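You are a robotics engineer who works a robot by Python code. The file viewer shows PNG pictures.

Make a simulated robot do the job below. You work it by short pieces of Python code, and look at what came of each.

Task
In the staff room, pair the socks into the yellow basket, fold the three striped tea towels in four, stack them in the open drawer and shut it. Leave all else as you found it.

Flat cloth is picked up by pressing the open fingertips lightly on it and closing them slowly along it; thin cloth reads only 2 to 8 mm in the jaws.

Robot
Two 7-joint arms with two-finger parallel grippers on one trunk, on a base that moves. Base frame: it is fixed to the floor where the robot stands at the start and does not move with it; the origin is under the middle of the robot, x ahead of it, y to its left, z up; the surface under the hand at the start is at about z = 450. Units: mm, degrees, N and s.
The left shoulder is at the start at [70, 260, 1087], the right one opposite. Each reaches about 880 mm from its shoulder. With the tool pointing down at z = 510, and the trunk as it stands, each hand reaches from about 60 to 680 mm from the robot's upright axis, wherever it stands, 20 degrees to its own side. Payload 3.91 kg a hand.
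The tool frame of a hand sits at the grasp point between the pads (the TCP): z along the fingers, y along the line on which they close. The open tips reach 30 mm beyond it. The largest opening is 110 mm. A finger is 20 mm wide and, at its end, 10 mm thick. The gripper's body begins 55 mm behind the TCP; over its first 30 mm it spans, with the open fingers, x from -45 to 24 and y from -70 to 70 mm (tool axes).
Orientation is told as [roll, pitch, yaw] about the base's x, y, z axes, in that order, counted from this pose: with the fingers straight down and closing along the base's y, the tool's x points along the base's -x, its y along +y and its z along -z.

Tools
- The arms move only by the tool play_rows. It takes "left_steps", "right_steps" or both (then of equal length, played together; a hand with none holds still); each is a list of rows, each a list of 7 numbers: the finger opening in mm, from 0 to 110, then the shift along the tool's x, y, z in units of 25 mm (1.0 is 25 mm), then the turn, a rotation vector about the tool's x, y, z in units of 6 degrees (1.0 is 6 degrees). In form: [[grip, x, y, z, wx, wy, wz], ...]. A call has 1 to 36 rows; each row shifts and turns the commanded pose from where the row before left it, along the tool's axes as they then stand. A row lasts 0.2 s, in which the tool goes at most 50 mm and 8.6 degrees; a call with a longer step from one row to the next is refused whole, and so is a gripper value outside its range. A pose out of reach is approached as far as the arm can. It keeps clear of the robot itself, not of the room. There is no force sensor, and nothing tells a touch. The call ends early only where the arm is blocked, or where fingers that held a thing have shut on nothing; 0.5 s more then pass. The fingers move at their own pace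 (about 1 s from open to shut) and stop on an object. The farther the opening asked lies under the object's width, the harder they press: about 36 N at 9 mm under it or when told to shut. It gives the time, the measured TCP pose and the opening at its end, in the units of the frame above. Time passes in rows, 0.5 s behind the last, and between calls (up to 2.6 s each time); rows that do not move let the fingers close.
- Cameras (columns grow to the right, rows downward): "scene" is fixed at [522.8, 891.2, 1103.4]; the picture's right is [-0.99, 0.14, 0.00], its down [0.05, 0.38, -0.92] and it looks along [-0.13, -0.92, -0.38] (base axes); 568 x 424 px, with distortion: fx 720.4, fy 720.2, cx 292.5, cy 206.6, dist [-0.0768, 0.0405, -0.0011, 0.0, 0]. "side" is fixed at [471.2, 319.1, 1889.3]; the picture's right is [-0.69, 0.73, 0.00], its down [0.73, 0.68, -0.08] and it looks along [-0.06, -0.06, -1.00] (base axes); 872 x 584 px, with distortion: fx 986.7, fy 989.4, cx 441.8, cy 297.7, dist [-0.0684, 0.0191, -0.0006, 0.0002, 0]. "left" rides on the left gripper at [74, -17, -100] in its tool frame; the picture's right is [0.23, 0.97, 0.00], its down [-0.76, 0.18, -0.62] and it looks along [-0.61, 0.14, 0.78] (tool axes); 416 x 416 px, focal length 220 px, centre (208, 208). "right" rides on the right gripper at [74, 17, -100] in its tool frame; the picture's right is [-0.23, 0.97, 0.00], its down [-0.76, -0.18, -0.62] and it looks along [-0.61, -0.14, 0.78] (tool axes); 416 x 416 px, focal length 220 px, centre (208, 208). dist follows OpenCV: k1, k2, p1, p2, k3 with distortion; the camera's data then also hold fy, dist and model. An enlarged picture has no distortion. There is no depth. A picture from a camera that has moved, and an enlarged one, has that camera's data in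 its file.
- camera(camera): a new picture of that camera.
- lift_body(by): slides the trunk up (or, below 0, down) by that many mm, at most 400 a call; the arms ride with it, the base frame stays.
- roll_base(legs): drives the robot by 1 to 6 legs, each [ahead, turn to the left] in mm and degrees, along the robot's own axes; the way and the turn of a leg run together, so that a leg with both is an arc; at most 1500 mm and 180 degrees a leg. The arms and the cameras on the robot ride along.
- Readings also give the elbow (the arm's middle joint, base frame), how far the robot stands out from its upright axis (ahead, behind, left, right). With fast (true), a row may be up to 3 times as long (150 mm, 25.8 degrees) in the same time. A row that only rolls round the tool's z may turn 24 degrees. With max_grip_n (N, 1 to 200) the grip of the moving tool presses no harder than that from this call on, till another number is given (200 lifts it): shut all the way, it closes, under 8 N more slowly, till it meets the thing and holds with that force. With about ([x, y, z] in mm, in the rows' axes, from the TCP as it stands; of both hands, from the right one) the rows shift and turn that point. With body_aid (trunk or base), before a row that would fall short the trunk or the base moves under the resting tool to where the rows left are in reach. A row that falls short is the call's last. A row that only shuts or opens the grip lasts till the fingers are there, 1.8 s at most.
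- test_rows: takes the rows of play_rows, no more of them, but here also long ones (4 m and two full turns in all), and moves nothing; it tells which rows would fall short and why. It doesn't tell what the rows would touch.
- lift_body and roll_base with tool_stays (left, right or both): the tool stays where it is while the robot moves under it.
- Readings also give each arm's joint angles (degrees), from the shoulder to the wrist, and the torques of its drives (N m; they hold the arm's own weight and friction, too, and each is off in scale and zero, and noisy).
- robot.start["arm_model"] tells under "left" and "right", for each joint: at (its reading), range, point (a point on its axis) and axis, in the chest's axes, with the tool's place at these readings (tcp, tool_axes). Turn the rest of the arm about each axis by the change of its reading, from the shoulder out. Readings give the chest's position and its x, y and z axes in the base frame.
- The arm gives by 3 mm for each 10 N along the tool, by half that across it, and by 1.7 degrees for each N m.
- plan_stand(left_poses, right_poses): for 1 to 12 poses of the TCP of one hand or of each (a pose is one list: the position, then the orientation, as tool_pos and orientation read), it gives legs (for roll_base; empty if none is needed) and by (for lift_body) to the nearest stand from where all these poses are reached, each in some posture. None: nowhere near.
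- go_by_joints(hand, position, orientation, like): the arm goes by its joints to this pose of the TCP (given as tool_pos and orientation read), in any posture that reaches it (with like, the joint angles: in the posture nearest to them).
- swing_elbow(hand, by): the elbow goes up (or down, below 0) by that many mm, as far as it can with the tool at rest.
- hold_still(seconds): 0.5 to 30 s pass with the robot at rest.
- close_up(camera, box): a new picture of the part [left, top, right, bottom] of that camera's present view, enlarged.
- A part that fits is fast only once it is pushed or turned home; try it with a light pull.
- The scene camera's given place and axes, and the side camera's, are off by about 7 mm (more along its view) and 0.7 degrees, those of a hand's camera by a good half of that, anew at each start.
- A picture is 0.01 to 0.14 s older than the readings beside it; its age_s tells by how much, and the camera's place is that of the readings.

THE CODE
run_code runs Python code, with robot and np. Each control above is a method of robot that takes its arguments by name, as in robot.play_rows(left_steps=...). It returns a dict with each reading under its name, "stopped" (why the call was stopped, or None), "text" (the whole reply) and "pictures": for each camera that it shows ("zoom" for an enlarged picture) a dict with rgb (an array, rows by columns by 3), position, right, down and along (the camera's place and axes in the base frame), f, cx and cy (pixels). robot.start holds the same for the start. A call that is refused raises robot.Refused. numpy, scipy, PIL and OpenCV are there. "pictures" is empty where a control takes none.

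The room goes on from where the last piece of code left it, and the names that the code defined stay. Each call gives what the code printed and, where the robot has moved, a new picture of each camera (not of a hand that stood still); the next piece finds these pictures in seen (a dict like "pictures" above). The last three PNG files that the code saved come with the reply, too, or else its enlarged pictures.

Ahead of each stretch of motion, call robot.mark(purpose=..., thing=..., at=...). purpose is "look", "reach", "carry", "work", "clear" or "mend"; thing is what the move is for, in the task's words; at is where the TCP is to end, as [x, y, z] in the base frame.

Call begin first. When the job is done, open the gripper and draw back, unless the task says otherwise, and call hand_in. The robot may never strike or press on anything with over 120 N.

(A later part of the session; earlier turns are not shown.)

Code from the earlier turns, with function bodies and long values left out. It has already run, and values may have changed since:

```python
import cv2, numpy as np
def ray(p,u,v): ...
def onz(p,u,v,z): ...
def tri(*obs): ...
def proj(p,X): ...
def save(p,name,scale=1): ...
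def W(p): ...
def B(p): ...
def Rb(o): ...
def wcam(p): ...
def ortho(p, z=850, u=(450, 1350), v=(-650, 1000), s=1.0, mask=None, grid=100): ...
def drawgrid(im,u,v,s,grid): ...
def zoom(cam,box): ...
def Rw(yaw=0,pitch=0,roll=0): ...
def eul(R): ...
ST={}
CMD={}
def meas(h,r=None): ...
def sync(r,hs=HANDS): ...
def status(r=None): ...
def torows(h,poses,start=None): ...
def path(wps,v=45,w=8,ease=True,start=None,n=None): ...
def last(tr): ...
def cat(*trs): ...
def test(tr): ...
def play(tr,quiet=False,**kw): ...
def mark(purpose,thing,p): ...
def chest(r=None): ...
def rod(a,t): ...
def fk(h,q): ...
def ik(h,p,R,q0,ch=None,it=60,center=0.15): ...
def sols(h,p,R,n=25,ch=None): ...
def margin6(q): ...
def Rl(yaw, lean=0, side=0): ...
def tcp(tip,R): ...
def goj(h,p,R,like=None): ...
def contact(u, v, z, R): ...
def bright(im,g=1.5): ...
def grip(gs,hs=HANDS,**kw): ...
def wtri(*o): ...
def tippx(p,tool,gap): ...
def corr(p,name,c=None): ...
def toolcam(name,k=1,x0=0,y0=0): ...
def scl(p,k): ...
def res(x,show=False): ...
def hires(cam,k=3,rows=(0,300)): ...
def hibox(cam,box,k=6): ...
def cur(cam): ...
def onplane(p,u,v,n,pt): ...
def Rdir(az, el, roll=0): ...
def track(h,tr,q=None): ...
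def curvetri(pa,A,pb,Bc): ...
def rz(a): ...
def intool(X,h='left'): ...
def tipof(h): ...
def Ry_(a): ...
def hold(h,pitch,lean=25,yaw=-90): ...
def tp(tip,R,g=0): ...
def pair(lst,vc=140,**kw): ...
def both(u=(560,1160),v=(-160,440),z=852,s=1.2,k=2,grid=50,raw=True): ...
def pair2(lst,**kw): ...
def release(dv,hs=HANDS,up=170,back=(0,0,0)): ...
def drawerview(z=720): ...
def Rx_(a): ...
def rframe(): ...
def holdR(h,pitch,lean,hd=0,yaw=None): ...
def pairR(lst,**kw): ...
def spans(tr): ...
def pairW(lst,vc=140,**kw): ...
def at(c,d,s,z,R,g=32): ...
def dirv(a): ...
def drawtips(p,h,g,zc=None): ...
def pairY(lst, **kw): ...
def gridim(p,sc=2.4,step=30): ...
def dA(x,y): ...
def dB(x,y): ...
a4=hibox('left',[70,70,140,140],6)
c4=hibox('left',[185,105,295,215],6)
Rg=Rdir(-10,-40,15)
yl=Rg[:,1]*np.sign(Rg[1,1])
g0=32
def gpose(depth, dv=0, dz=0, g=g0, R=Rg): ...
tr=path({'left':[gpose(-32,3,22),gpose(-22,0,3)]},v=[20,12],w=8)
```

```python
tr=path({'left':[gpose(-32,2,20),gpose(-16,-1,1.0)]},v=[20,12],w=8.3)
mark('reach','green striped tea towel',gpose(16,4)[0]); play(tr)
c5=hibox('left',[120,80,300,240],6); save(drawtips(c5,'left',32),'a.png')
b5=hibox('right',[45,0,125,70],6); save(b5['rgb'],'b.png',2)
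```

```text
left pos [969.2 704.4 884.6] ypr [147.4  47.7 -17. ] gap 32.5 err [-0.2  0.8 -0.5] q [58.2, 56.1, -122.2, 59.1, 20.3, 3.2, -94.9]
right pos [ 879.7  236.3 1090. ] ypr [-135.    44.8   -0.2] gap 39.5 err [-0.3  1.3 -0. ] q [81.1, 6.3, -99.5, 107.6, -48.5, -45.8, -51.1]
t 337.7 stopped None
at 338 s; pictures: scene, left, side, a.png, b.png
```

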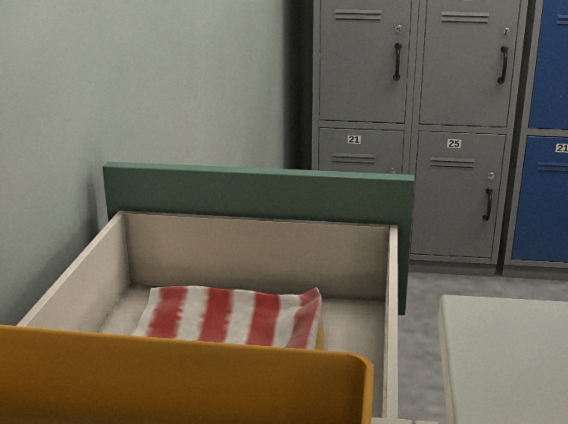

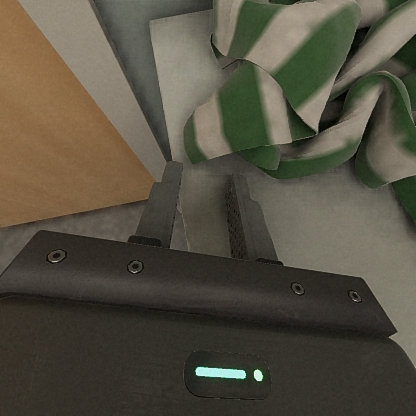

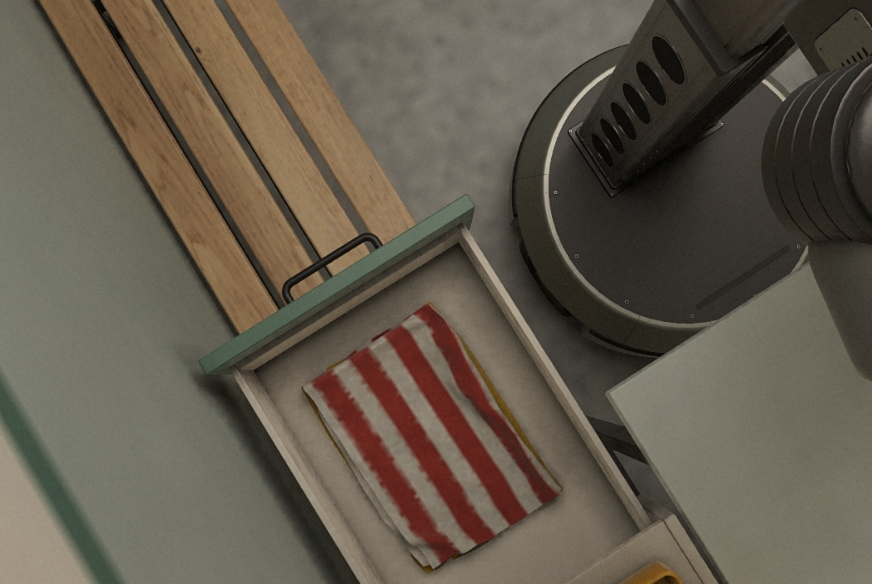

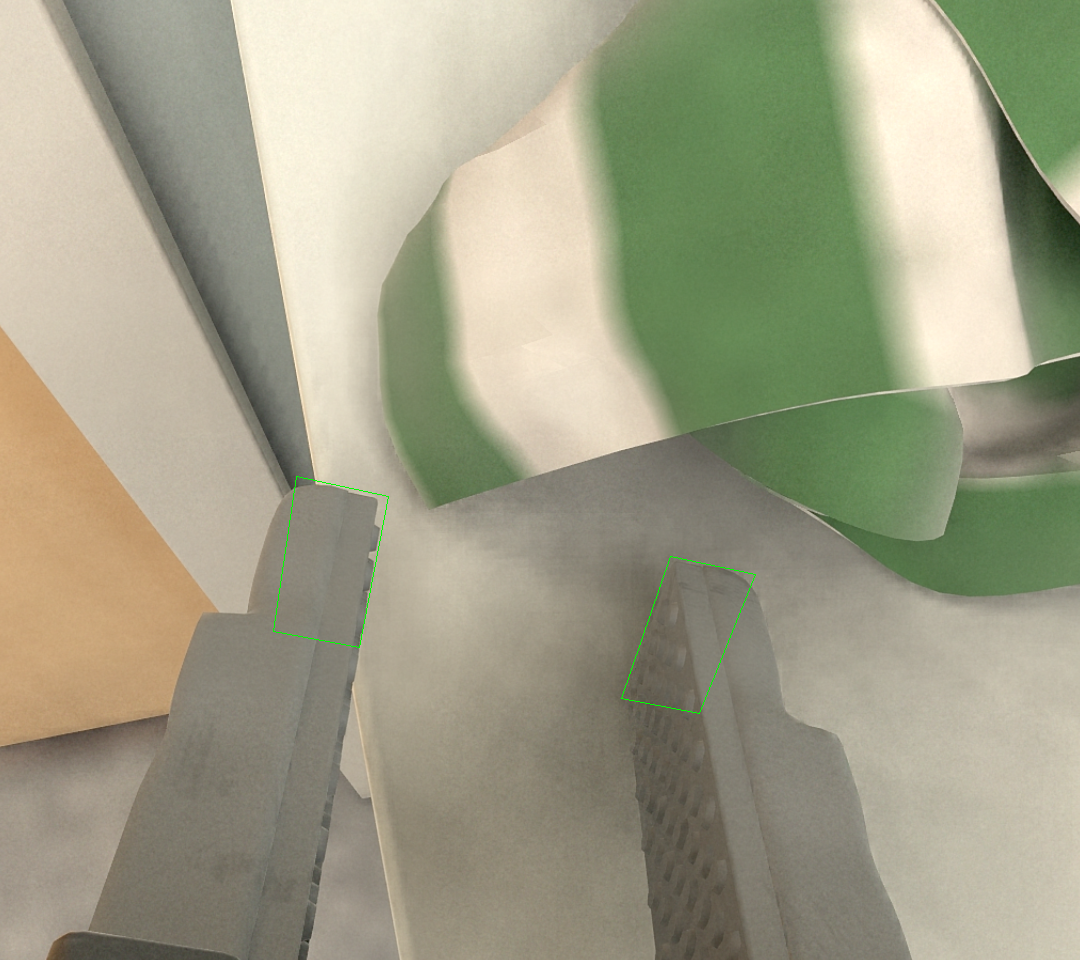

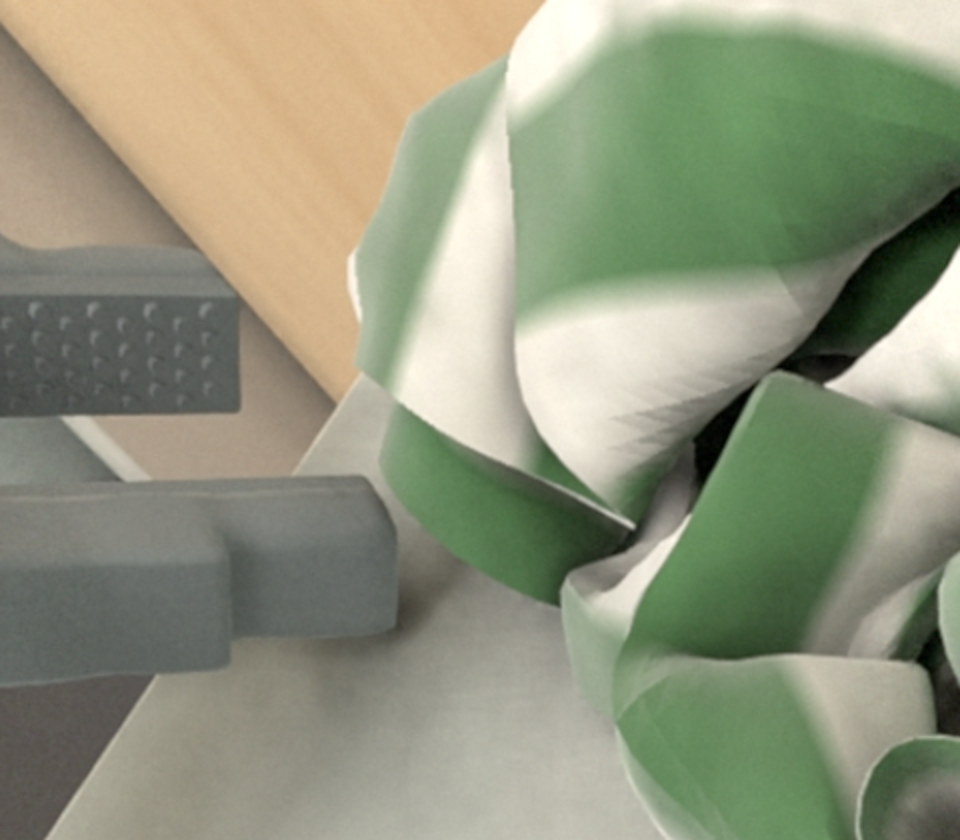

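```python
tr=path({'left':[gpose(-2,0,0.6,34),gpose(16,4.5,0.8,34)]},v=[8,7],w=8.3); play(tr)
c5=hibox('left',[120,80,300,240],5); save(drawtips(c5,'left',34),'a.png')
b5=hibox('right',[45,0,125,70],6); save(b5['rgb'],'b.png',1.5)
```

```text
left pos [1001.5  705.2  884.4] ypr [147.4  47.7 -17. ] gap 32.5 err [ 0.2  0.8 -0.7] q [57.8, 51.6, -120.4, 50.3, 18.1, 7.5, -92.4]
right pos [ 879.7  236.3 1090. ] ypr [-135.    44.8   -0.2] gap 39.5 err [-0.3  1.3 -0. ] q [81.1, 6.3, -99.5, 107.6, -48.5, -45.8, -51.1]
t 339.2 stopped None
at 339 s; pictures: scene, left, side, a.png, b.png
```

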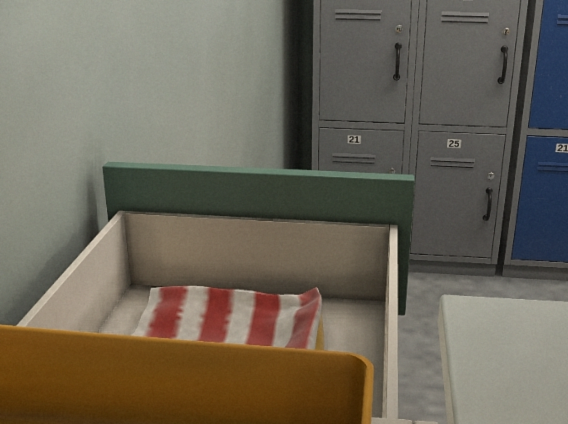

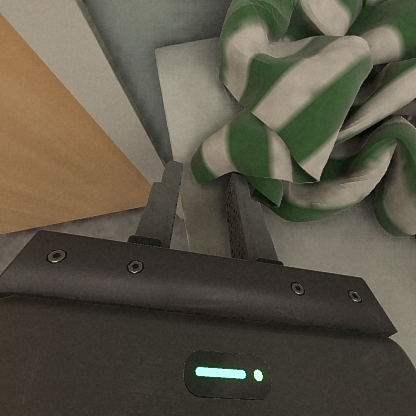

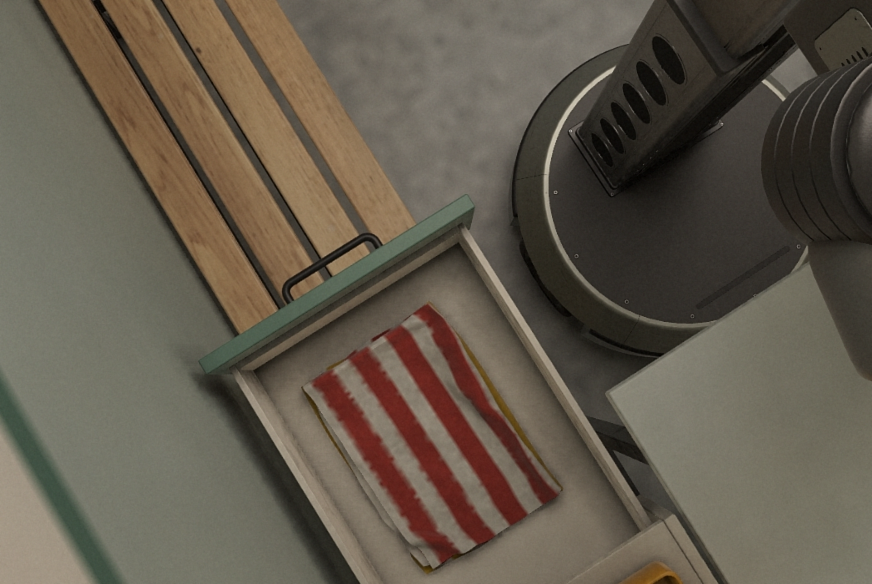

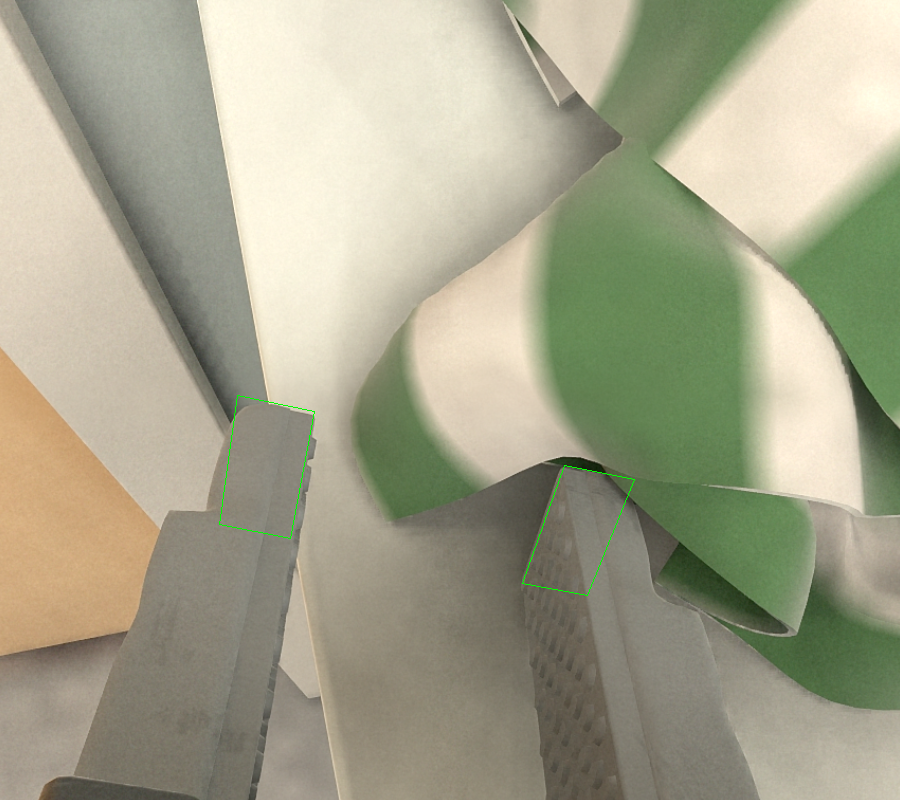

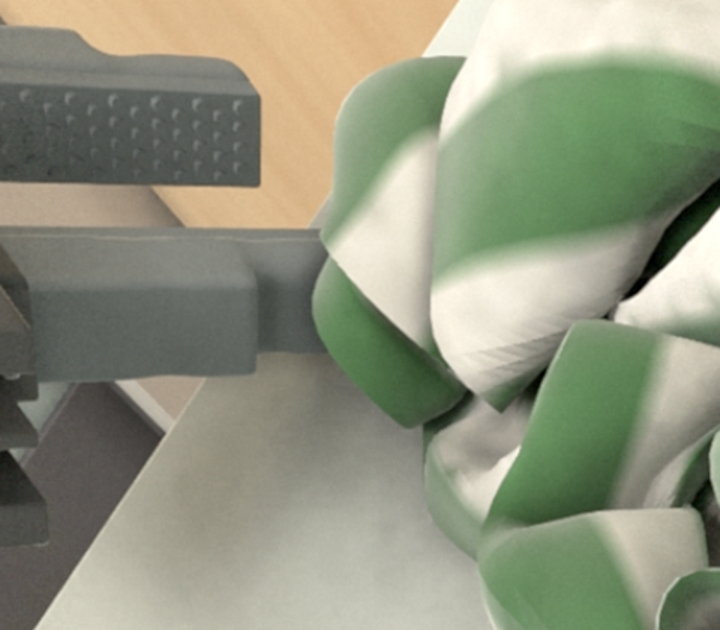

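```python
p,R=meas('left')
def rel(X): return (R.T@(np.array(X)-p)).round(1)
for n,(u,v),zs in (('corner',(392,521),(851,855)),('a4',(492,487),(860,864,868)),('a3',(590,458),(870,875,880,885)),('edge1',(353,425),(853,856)),('edge2',(415,308),(860,870))):
    for z in zs:
        X=W(onz(c5,u,v,z)); print(n,X.round(1),rel(X))
print('a2',wtri((c5,765,488),(b5,328/1.5,250/1.5)))
c6=hibox('left',[180,135,260,205],6); save(c6['rgb'],'a.png',2)
```

```text
corner [1026.8  705.8  851. ] [-10.6  -2.4  40.5]
corner [1025.5  705.9  855. ] [-8.3 -2.8 37. ]
a4 [1026.   690.9  860. ] [ 1.   9.8 36.1]
a4 [1024.7  691.4  864. ] [ 3.1  9.1 32.5]
a4 [1023.3  691.8  868. ] [ 5.1  8.3 28.8]
a3 [1024.   678.3  870. ] [11.8 20.1 29.8]
a3 [1022.2  679.4  875. ] [14.2 18.8 25.2]
a3 [1020.5  680.4  880. ] [16.5 17.4 20.5]
a3 [1018.8  681.5  885. ] [18.9 16.  15.8]
edge1 [1042.3  708.7  853. ] [ -1.4 -10.7  50.5]
edge1 [1041.   708.7  856. ] [  0.1 -10.8  47.6]
edge2 [1055.5  696.3  860. ] [15.8 -5.  57.6]
edge2 [1050.2  697.   870. ] [19.9 -5.9 47.1]
a2 (array([1011.5,  660.9,  881.8]), [0.3, 0.3])
at 339 s; pictures: a.png
```

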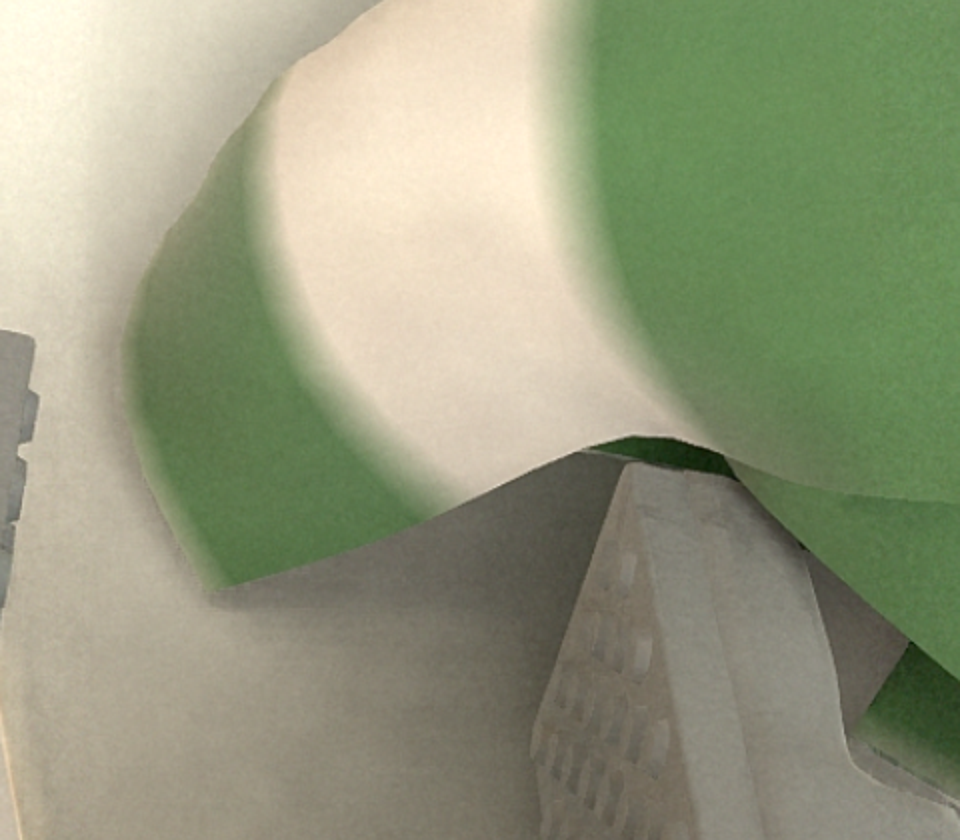

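```python
c7=hibox('left',[130,0,380,220],4); save(gridim(c7,1.1,50),'a.png')
for u,v in ((201,10),(268,395),(303,600)): print('edge',W(onz(c5,u,v,850)).round(1))
save(ortho(c7,z=885,u=(980,1100),v=(600,730),s=7,grid=10),'b.png')
```

```text
edge [1121.7  720.2  850. ]
edge [1051.1  720.8  850. ]
edge [1017.7  721.2  850. ]
at 339 s; pictures: a.png, b.png
```

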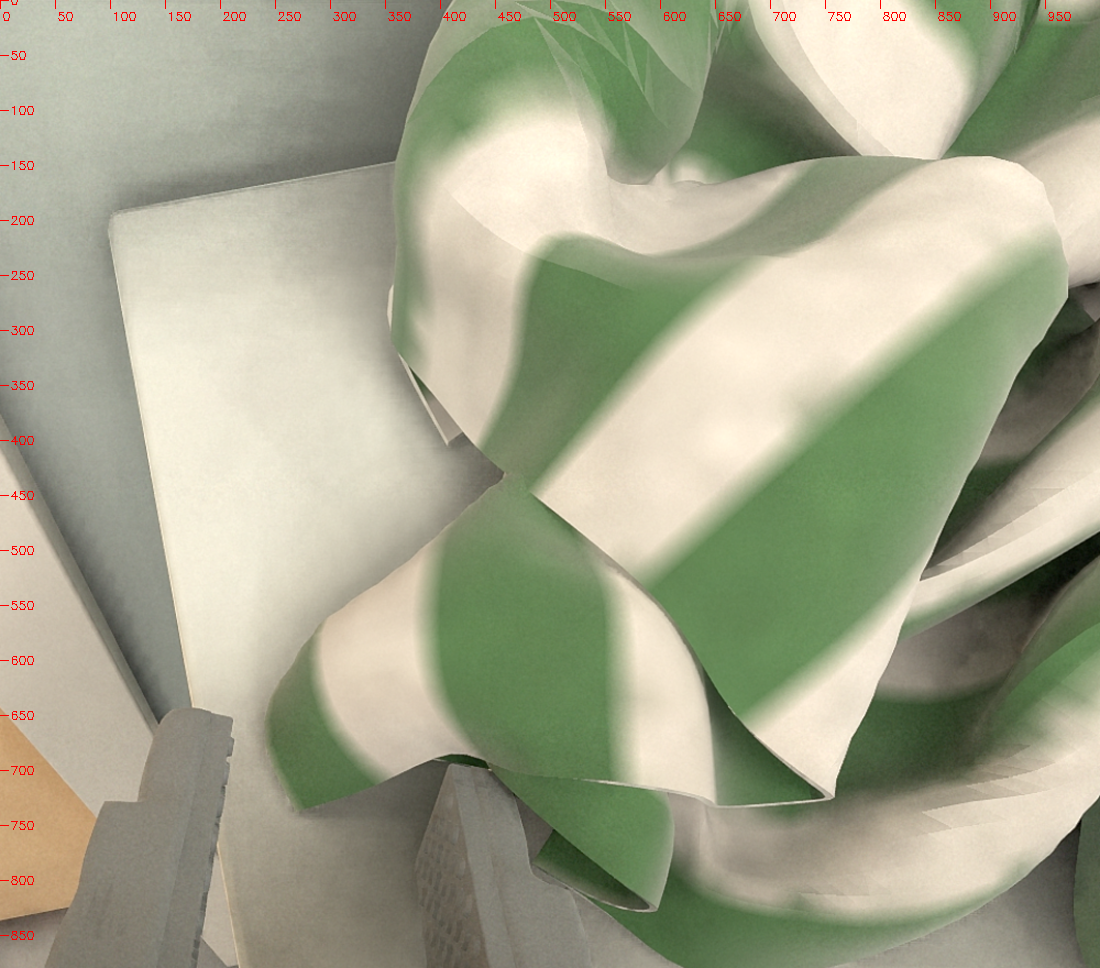

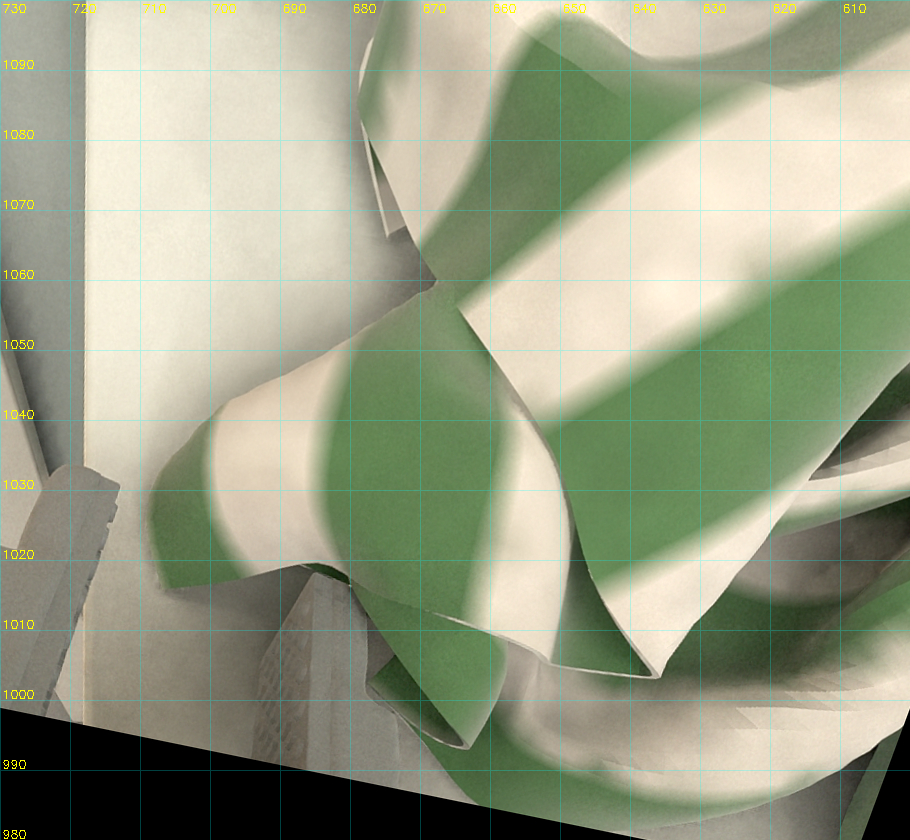

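```python
Rs=Rdir(-5,-56,0)
def pin(u,v,z,R=Rs,g=0):
    tip=np.array([u,v,z])+10*R[:,0]; return (tcp(tip,R),R,g)
p0=CMD['left'][0]
tr=path({'left':[(p0+[-9,0,10],None,20),pin(1014,676,897,g=0),pin(1027,668,893),pin(1029,668,870),pin(1029,668,852)]},v=[12,18,10,12,9],w=8)
tr2=path({'left':[pin(1017,706,851.5)]},v=9,start=last(tr))
tr3=path({'left':[pin(1012,708,872),pin(985,728,900,Rdir(-8,-50,8),0)]},v=[10,18],start=last(tr2))
T=cat(tr,tr2,tr3); t=test(T)
if 'every row' in t['text']:
    mark('mend','green striped tea towel',tr2['left'][-1][0]); play(cat(tr,tr2))
    c7=hibox('left',[60,20,360,260],4); save(c7['rgb'],'a.png')
```

```text
TEST n=23: every row is in reach
left pos [1009.5  706.4  885. ] ypr [175.2  34.4   0.2] gap 0.0 err [ 1.  -0.4  3. ] q [65.2, 49.0, -117.6, 49.7, -8.1, 8.5, -77.0]
right pos [ 879.1  235.5 1090.4] ypr [-135.    44.8   -0.2] gap 39.5 err [-0.9  0.5  0.4] q [81.1, 6.3, -99.5, 107.6, -48.5, -45.8, -51.1]
t 343.0 stopped None
at 343 s; pictures: scene, left, side, a.png
```

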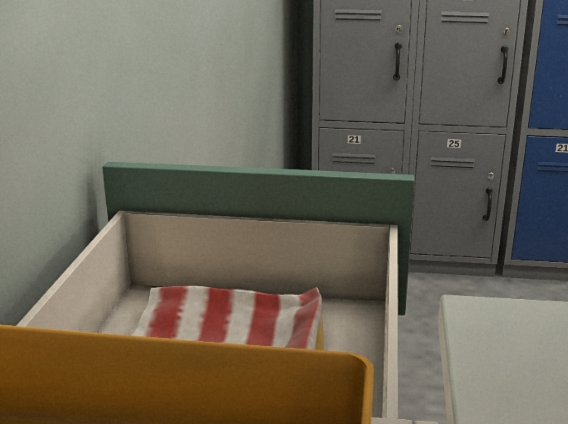

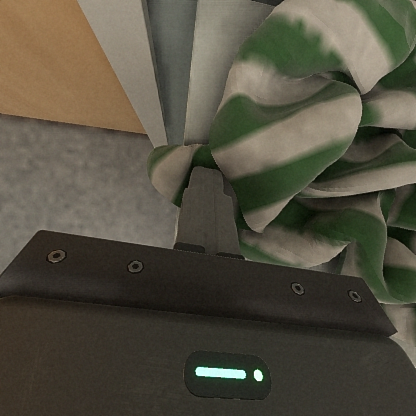

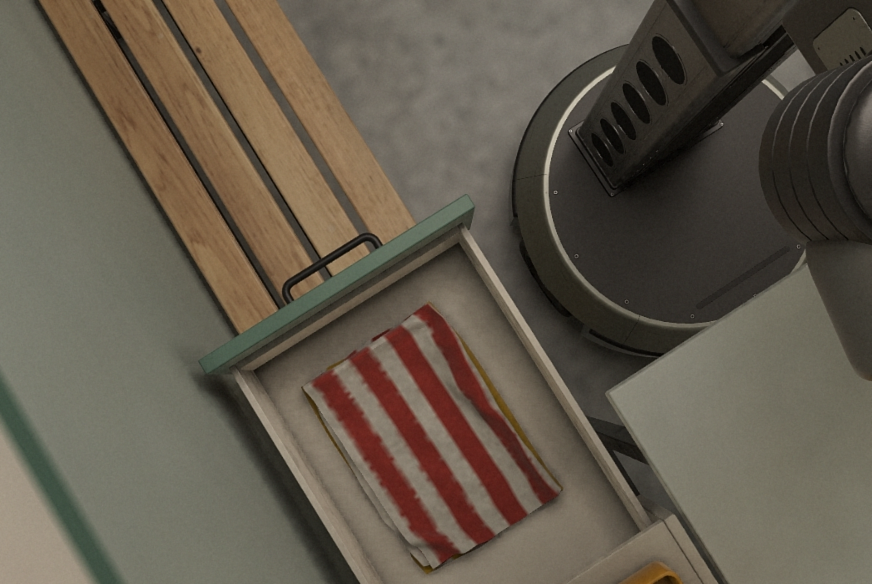

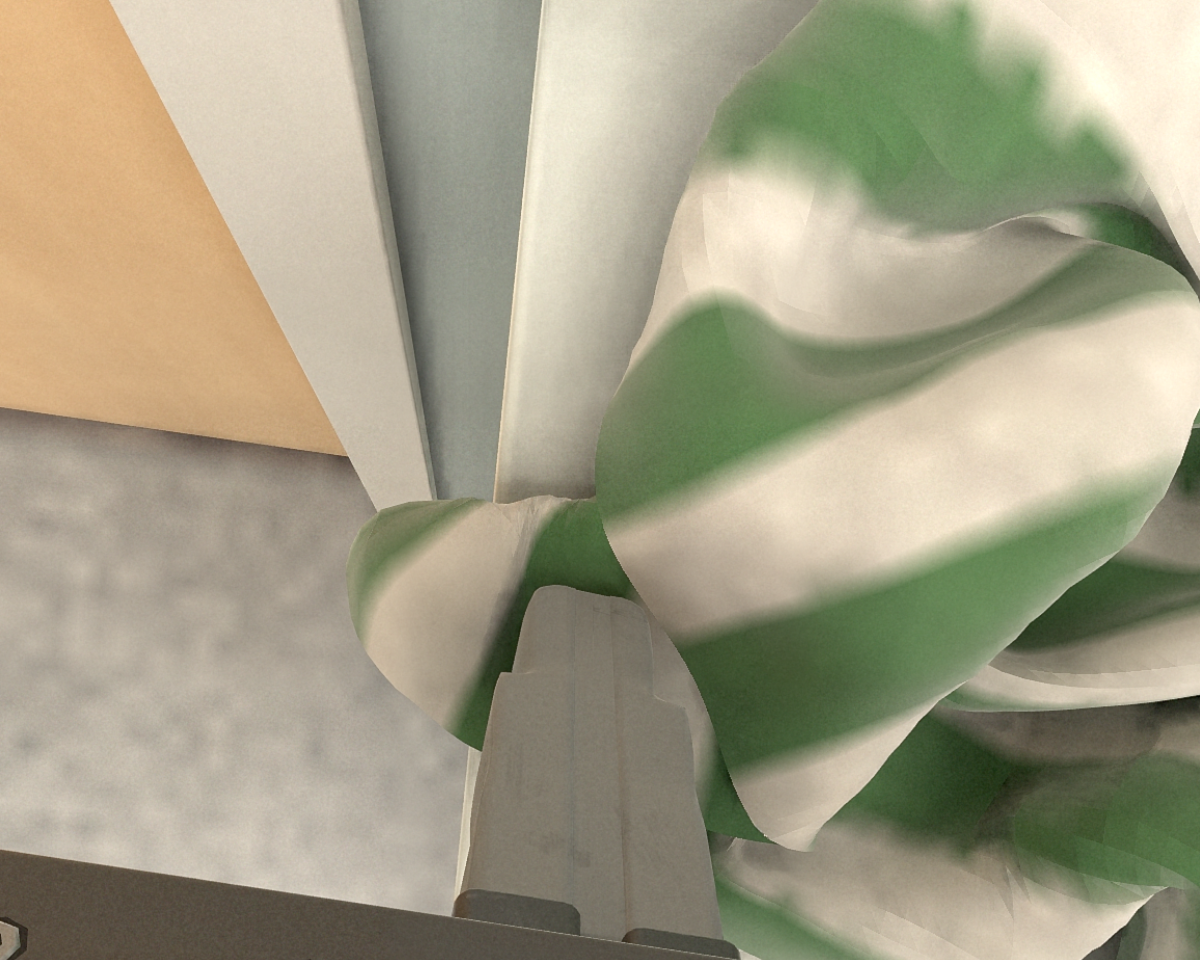

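```python
tr2=path({'left':[pin(1013,715,852)]},v=6)
tr3=path({'left':[pin(1008,717,872),pin(975,742,890,Rdir(-12,-45,0),30)]},v=[10,18],start=last(tr2))
T=cat(tr2,tr3); t=test(T)
if 'every row' in t['text']:
    play(T)
    c8=hibox('left',[110,30,350,230],5); save(gridim(c8,1.0,50),'a.png')
```

```text
TEST n=9: every row is in reach
left pos [961.7 746.1 917.9] ypr [168.1  45.    0.2] gap 30.1 err [ 0.5  1.2 -0.4] q [63.4, 61.4, -119.7, 59.7, 9.6, 11.5, -84.1]
right pos [ 880.   236.1 1090. ] ypr [-135.    44.8   -0.2] gap 39.5 err [-0.   1.1 -0. ] q [81.2, 6.3, -99.5, 107.6, -48.7, -45.7, -50.9]
t 345.3 stopped None
at 345 s; pictures: scene, left, side, a.png
```

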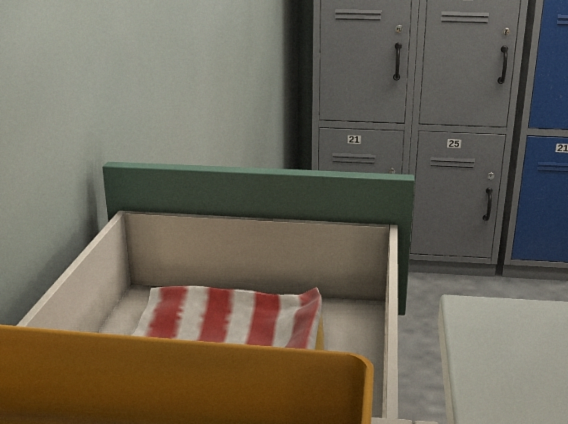

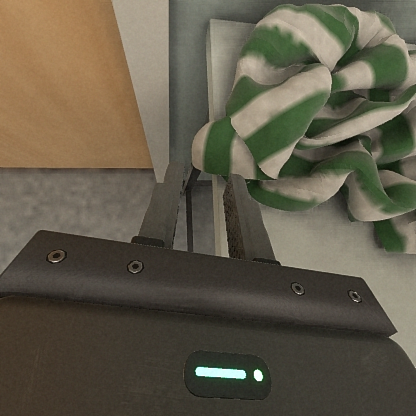

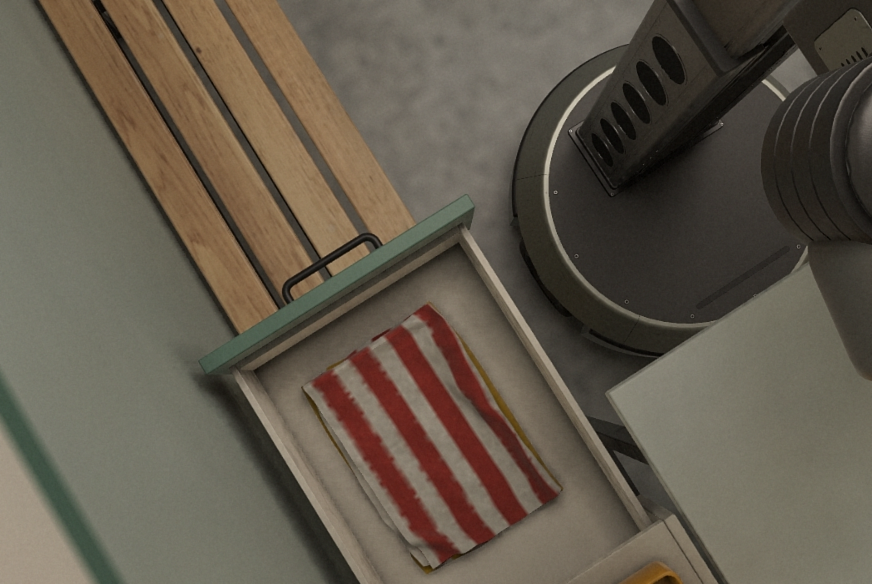

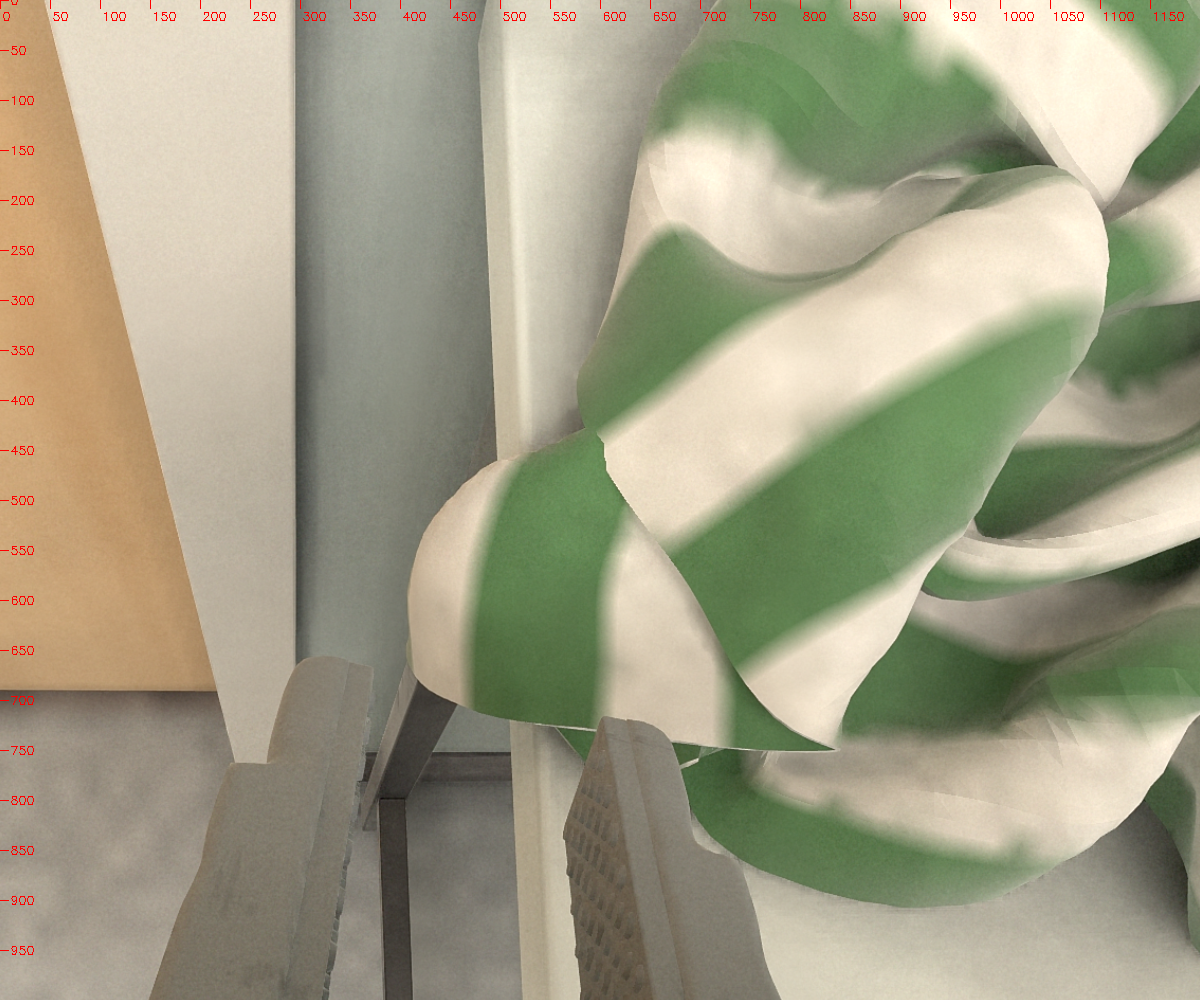

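```python
b8=hibox('right',[40,0,120,70],6); save(gridim(b8,2.0,30),'a.png')
c9=hibox('left',[180,135,260,195],6); save(gridim(c9,2.0,30),'b.png')
```

```text
at 345 s; pictures: a.png, b.png
```

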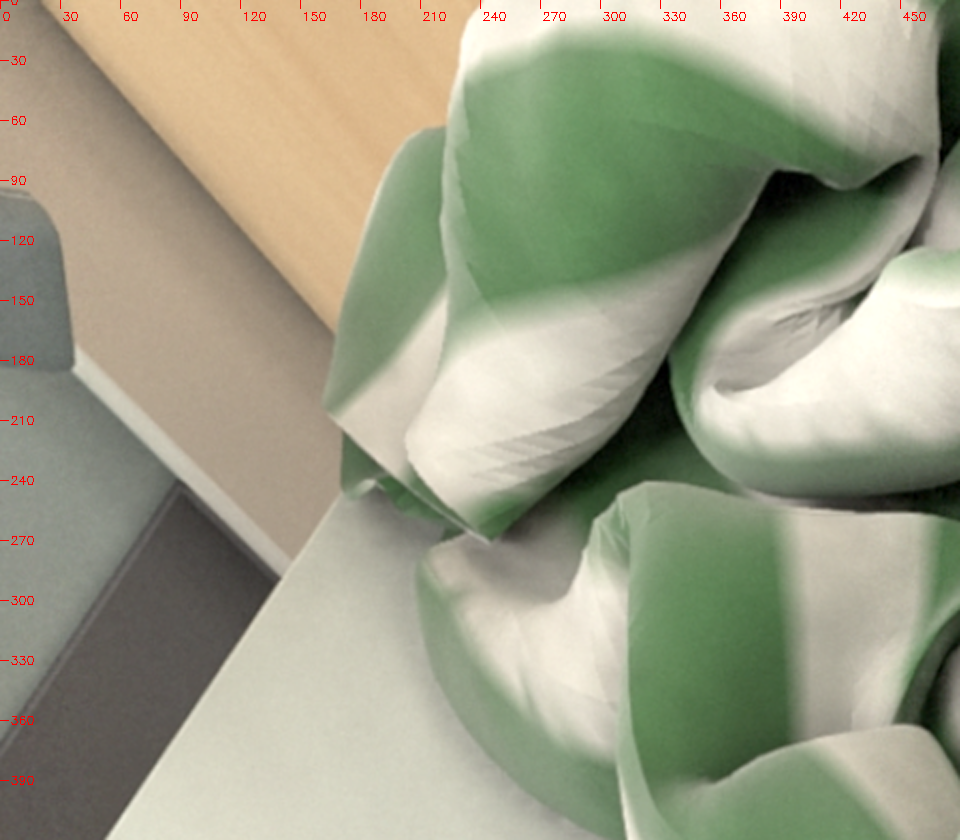

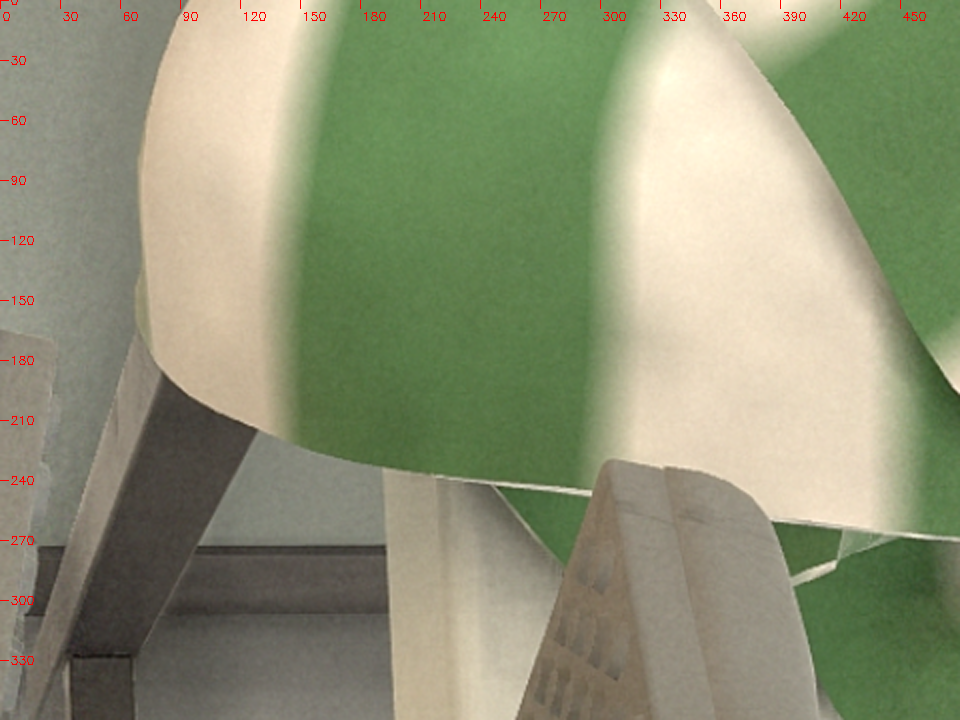

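```python
A2,e=wtri((c9,295,246),(b8,166,207)); print('a2',A2,e)
print('a1',wtri((c9,452,268),(b8,203,240)),'tip',wtri((c8,835,749),(b8,245,271)))
def onsphere(p,u,v,C,r):
    o,d=ray(p,u,v); o2=W(o); d2=W(o+d)-o2; b=d2@(o2-C); disc=b*b-((o2-C)@(o2-C)-r*r)
    return [o2+d2*(-b+s*np.sqrt(max(disc,0))) for s in (-1,1)],disc
(x1,A3),dd=onsphere(c9,146,221,A2,24); print('a3',x1,A3,dd)
(x1,A4),dd=onsphere(c9,75,172,A3,21); print('a4',x1,A4,dd)
for z in (835,840,845,850): print(z,W(onz(c9,68,150,z)))
print('edge',W(onz(c9,225,300,850)))
```

```text
a2 [995.5 712.7 857. ] [0.4, 0.4]
a1 (array([991.6, 689.2, 859.5]), [0.6, 0.6]) tip (array([990.7, 668.4, 859.8]), [0.1, 0.1])
a3 [997.4 736.  862.4] [1001.8  733.1  846.1] 73.74776932959503
a4 [1004.4  745.8  862.6] [1013.9  742.   831.4] 268.4085342073231
835 [1016.5  743.4  835. ]
840 [1014.9  744.   840. ]
845 [1013.3  744.6  845. ]
850 [1011.6  745.2  850. ]
edge [988.4 722.2 850. ]
at 345 s; pictures: none, as the robot has not moved
```

```python
print(chest())
def clearance(p,R,g):
    # min distance (approx) of fingers/body/camera/wrist to the table slab V<722, 820<z<850
    pts=[]
    def box(x0,x1,y0,y1,z0,z1,n=9):
        for x in np.linspace(x0,x1,n):
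            for y in np.linspace(y0,y1,n):
                for z in np.linspace(z0,z1,3): pts.append((x,y,z))
    out={}
    for name,bs in (('fing',[(-10,10,s*g/2,s*(g/2+10),15,30) for s in (-1,1)]+[(-11,11,s*g/2,s*(g/2+19),-55,15) for s in (-1,1)]),('body',[(-45,24,-70,70,-100,-55)]),('cam',[(50,100,-42,8,-130,-85)]),('wrist',[(-50,50,-50,50,-250,-110)])):
        pts=[]
        for b in bs: box(*b)
        X=p+np.array(pts)@R.T
        dv=X[:,1]-722; dz=np.maximum(X[:,2]-850,820-X[:,2])
        d=np.where((dv>0)&(dz>0),np.hypot(dv,dz),np.maximum(dv,dz)); out[name]=round(float(d.min()),1)
    return out
for az,el,ro in ((-30,-15,40),(-25,-25,45),(-30,-30,25),(-20,-20,60),(-30,-35,15),(-35,-25,25)):
    R=Rdir(az,el,ro); tip=np.array([1026,748,836.]); p=tcp(tip,R)
    print((az,el,ro),clearance(p,R,20)); test(path({'left':[(p,R,20)]},v=20))
```

```text
(array([ 383.7,  140.1, 1386.2]), array([[ 1., -0.,  0.],
       [ 0.,  1.,  0.],
       [-0., -0.,  1.]]))
(-30, -15, 40) {'fing': 7.8, 'body': 10.7, 'cam': 65.0, 'wrist': 42.5}
TEST n=9: left hand would fall short: row 5, 6, 7, 8, 9 (row 5: the arm is stretched; short by 5.0 mm and 3.0 degrees; the last pose is in reach with the trunk moved by -150.0 mm; with body_aid the robot looks for a place from which the rows are in reach)
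(-25, -25, 45) {'fing': 8.0, 'body': 4.1, 'cam': 67.4, 'wrist': 44.9}
TEST n=9: left hand would fall short: row 6, 7, 8, 9 (row 6: the arm is stretched; short by 7.0 mm and 4.0 degrees; the last pose is in reach with the trunk moved by -200.0 mm; with body_aid the robot looks for a place from which the rows are in reach)
(-30, -30, 25) {'fing': 6.3, 'body': 13.9, 'cam': 89.6, 'wrist': 64.8}
TEST n=7: left hand would fall short: row 4, 5, 6, 7 (row 4: the arm is stretched; short by 3.0 mm and 2.0 degrees; the last pose is in reach with the trunk moved by -250.0 mm; with body_aid the robot looks for a place from which the rows are in reach)
(-20, -20, 60) {'fing': 9.9, 'body': 6.6, 'cam': 45.4, 'wrist': 18.9}
TEST n=10: left hand would fall short: row 7, 8, 9, 10 (row 7: the arm is stretched; short by 6.0 mm and 4.0 degrees; the last pose is in reach with the trunk moved by -200.0 mm; with body_aid the robot looks for a place from which the rows are in reach)
(-30, -35, 15) {'fing': 4.5, 'body': 17.2, 'cam': 99.1, 'wrist': 68.0}
TEST n=5: left hand would fall short: row 3, 4, 5 (row 3: the arm is stretched; short by 5.0 mm and 2.0 degrees; the last pose is in reach with the trunk moved by -100.0 mm; with body_aid the robot looks for a place from which the rows are in reach)
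(-35, -25, 25) {'fing': 7.5, 'body': 18.4, 'cam': 89.5, 'wrist': 69.9}
TEST n=7: left hand would fall short: row 4, 5, 6, 7 (row 4: the arm is stretched; short by 8.0 mm and 4.0 degrees; the last pose is in reach with the trunk moved by -150.0 mm; with body_aid the robot looks for a place from which the rows are in reach)
at 345 s; pictures: scene, side
```

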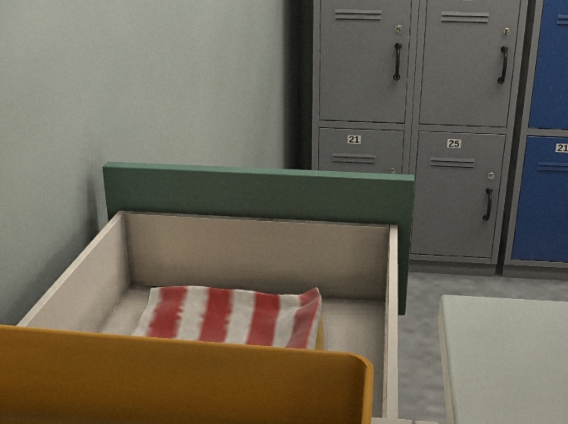

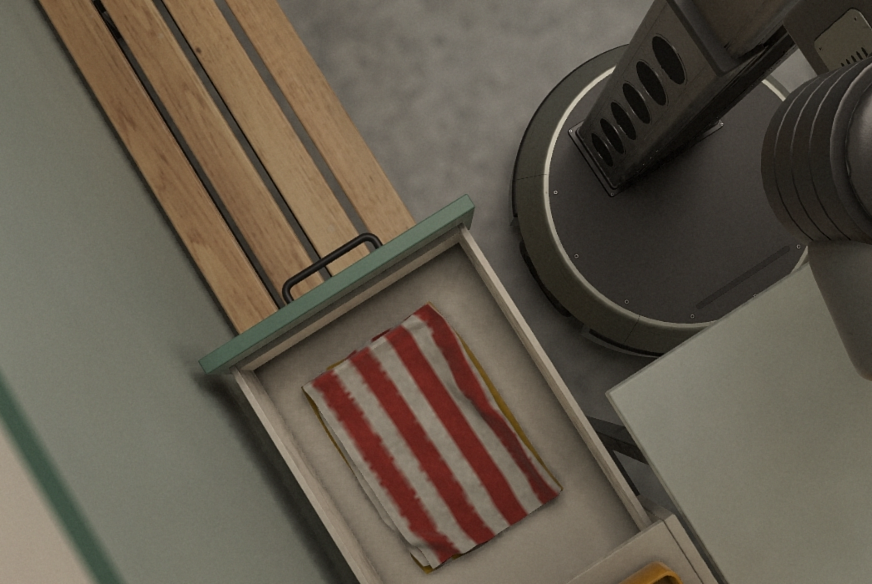

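```python
Rg=Rdir(-27,-22,22)
print(clearance(tcp([1026,748,833],Rg),Rg,22),clearance(tcp([990,752,835],Rg),Rg,30))
mark('reach','green striped tea towel',tcp([1026,748,835],Rg))
r=robot.lift_body(by=-170,tool_stays='both'); ST['r']=r; print(r['stopped']); sync(r); status(); print(chest()[0])
tr=path({'left':[tp([975,765,872],Rdir(-22,-32,12),28),tp([982,756,842],Rg,28)]},v=[15,12],w=7)
print([min(clearance(*x).values()) for x in tr['left']])
t=test(cat(tr,path({'left':[tp([1028,748,832],Rg,28)]},start=last(tr),v=15)))
if 'every row' in t['text']:
    play(tr); c10=hibox('left',[130,70,310,230],6); save(gridim(c10,1.0,50),'a.png')
```

```text
{'fing': 4.0, 'body': 3.8, 'cam': 79.4, 'wrist': 49.8} {'fing': 5.0, 'body': 7.5, 'cam': 83.3, 'wrist': 54.3}
None
left pos [961.4 746.3 918.4] ypr [168.2  45.    0.2] gap 30.1 err [0. 0. 0.] q [93.3, 76.6, -120.3, 82.7, -18.0, 6.7, -90.8]
right pos [ 879.7  236.3 1091.1] ypr [-135.    44.8   -0.1] gap 39.5 err [0. 0. 0.] q [101.4, 4.8, -87.3, 113.2, -68.2, -28.2, -29.2]
t 348.4 stopped None
[ 383.1  140.3 1218.7]
[36.8, 32.4, 30.3, 28.4, 24.4, 18.7, 12.0, 9.7]
TEST n=13: every row is in reach
left pos [957. 769. 854.] ypr [105.9  59.1 -42.6] gap 26.9 err [-0.2  0.3  0.8] q [55.2, 65.9, -111.7, 48.9, 39.1, 35.5, -102.7]
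right pos [ 879.7  236.3 1090.7] ypr [-135.    44.8   -0.1] gap 39.5 err [-0.1 -0.  -0.4] q [101.3, 4.8, -87.3, 113.2, -68.2, -28.3, -29.2]
t 350.4 stopped None
at 350 s; pictures: scene, left, side, a.png
```

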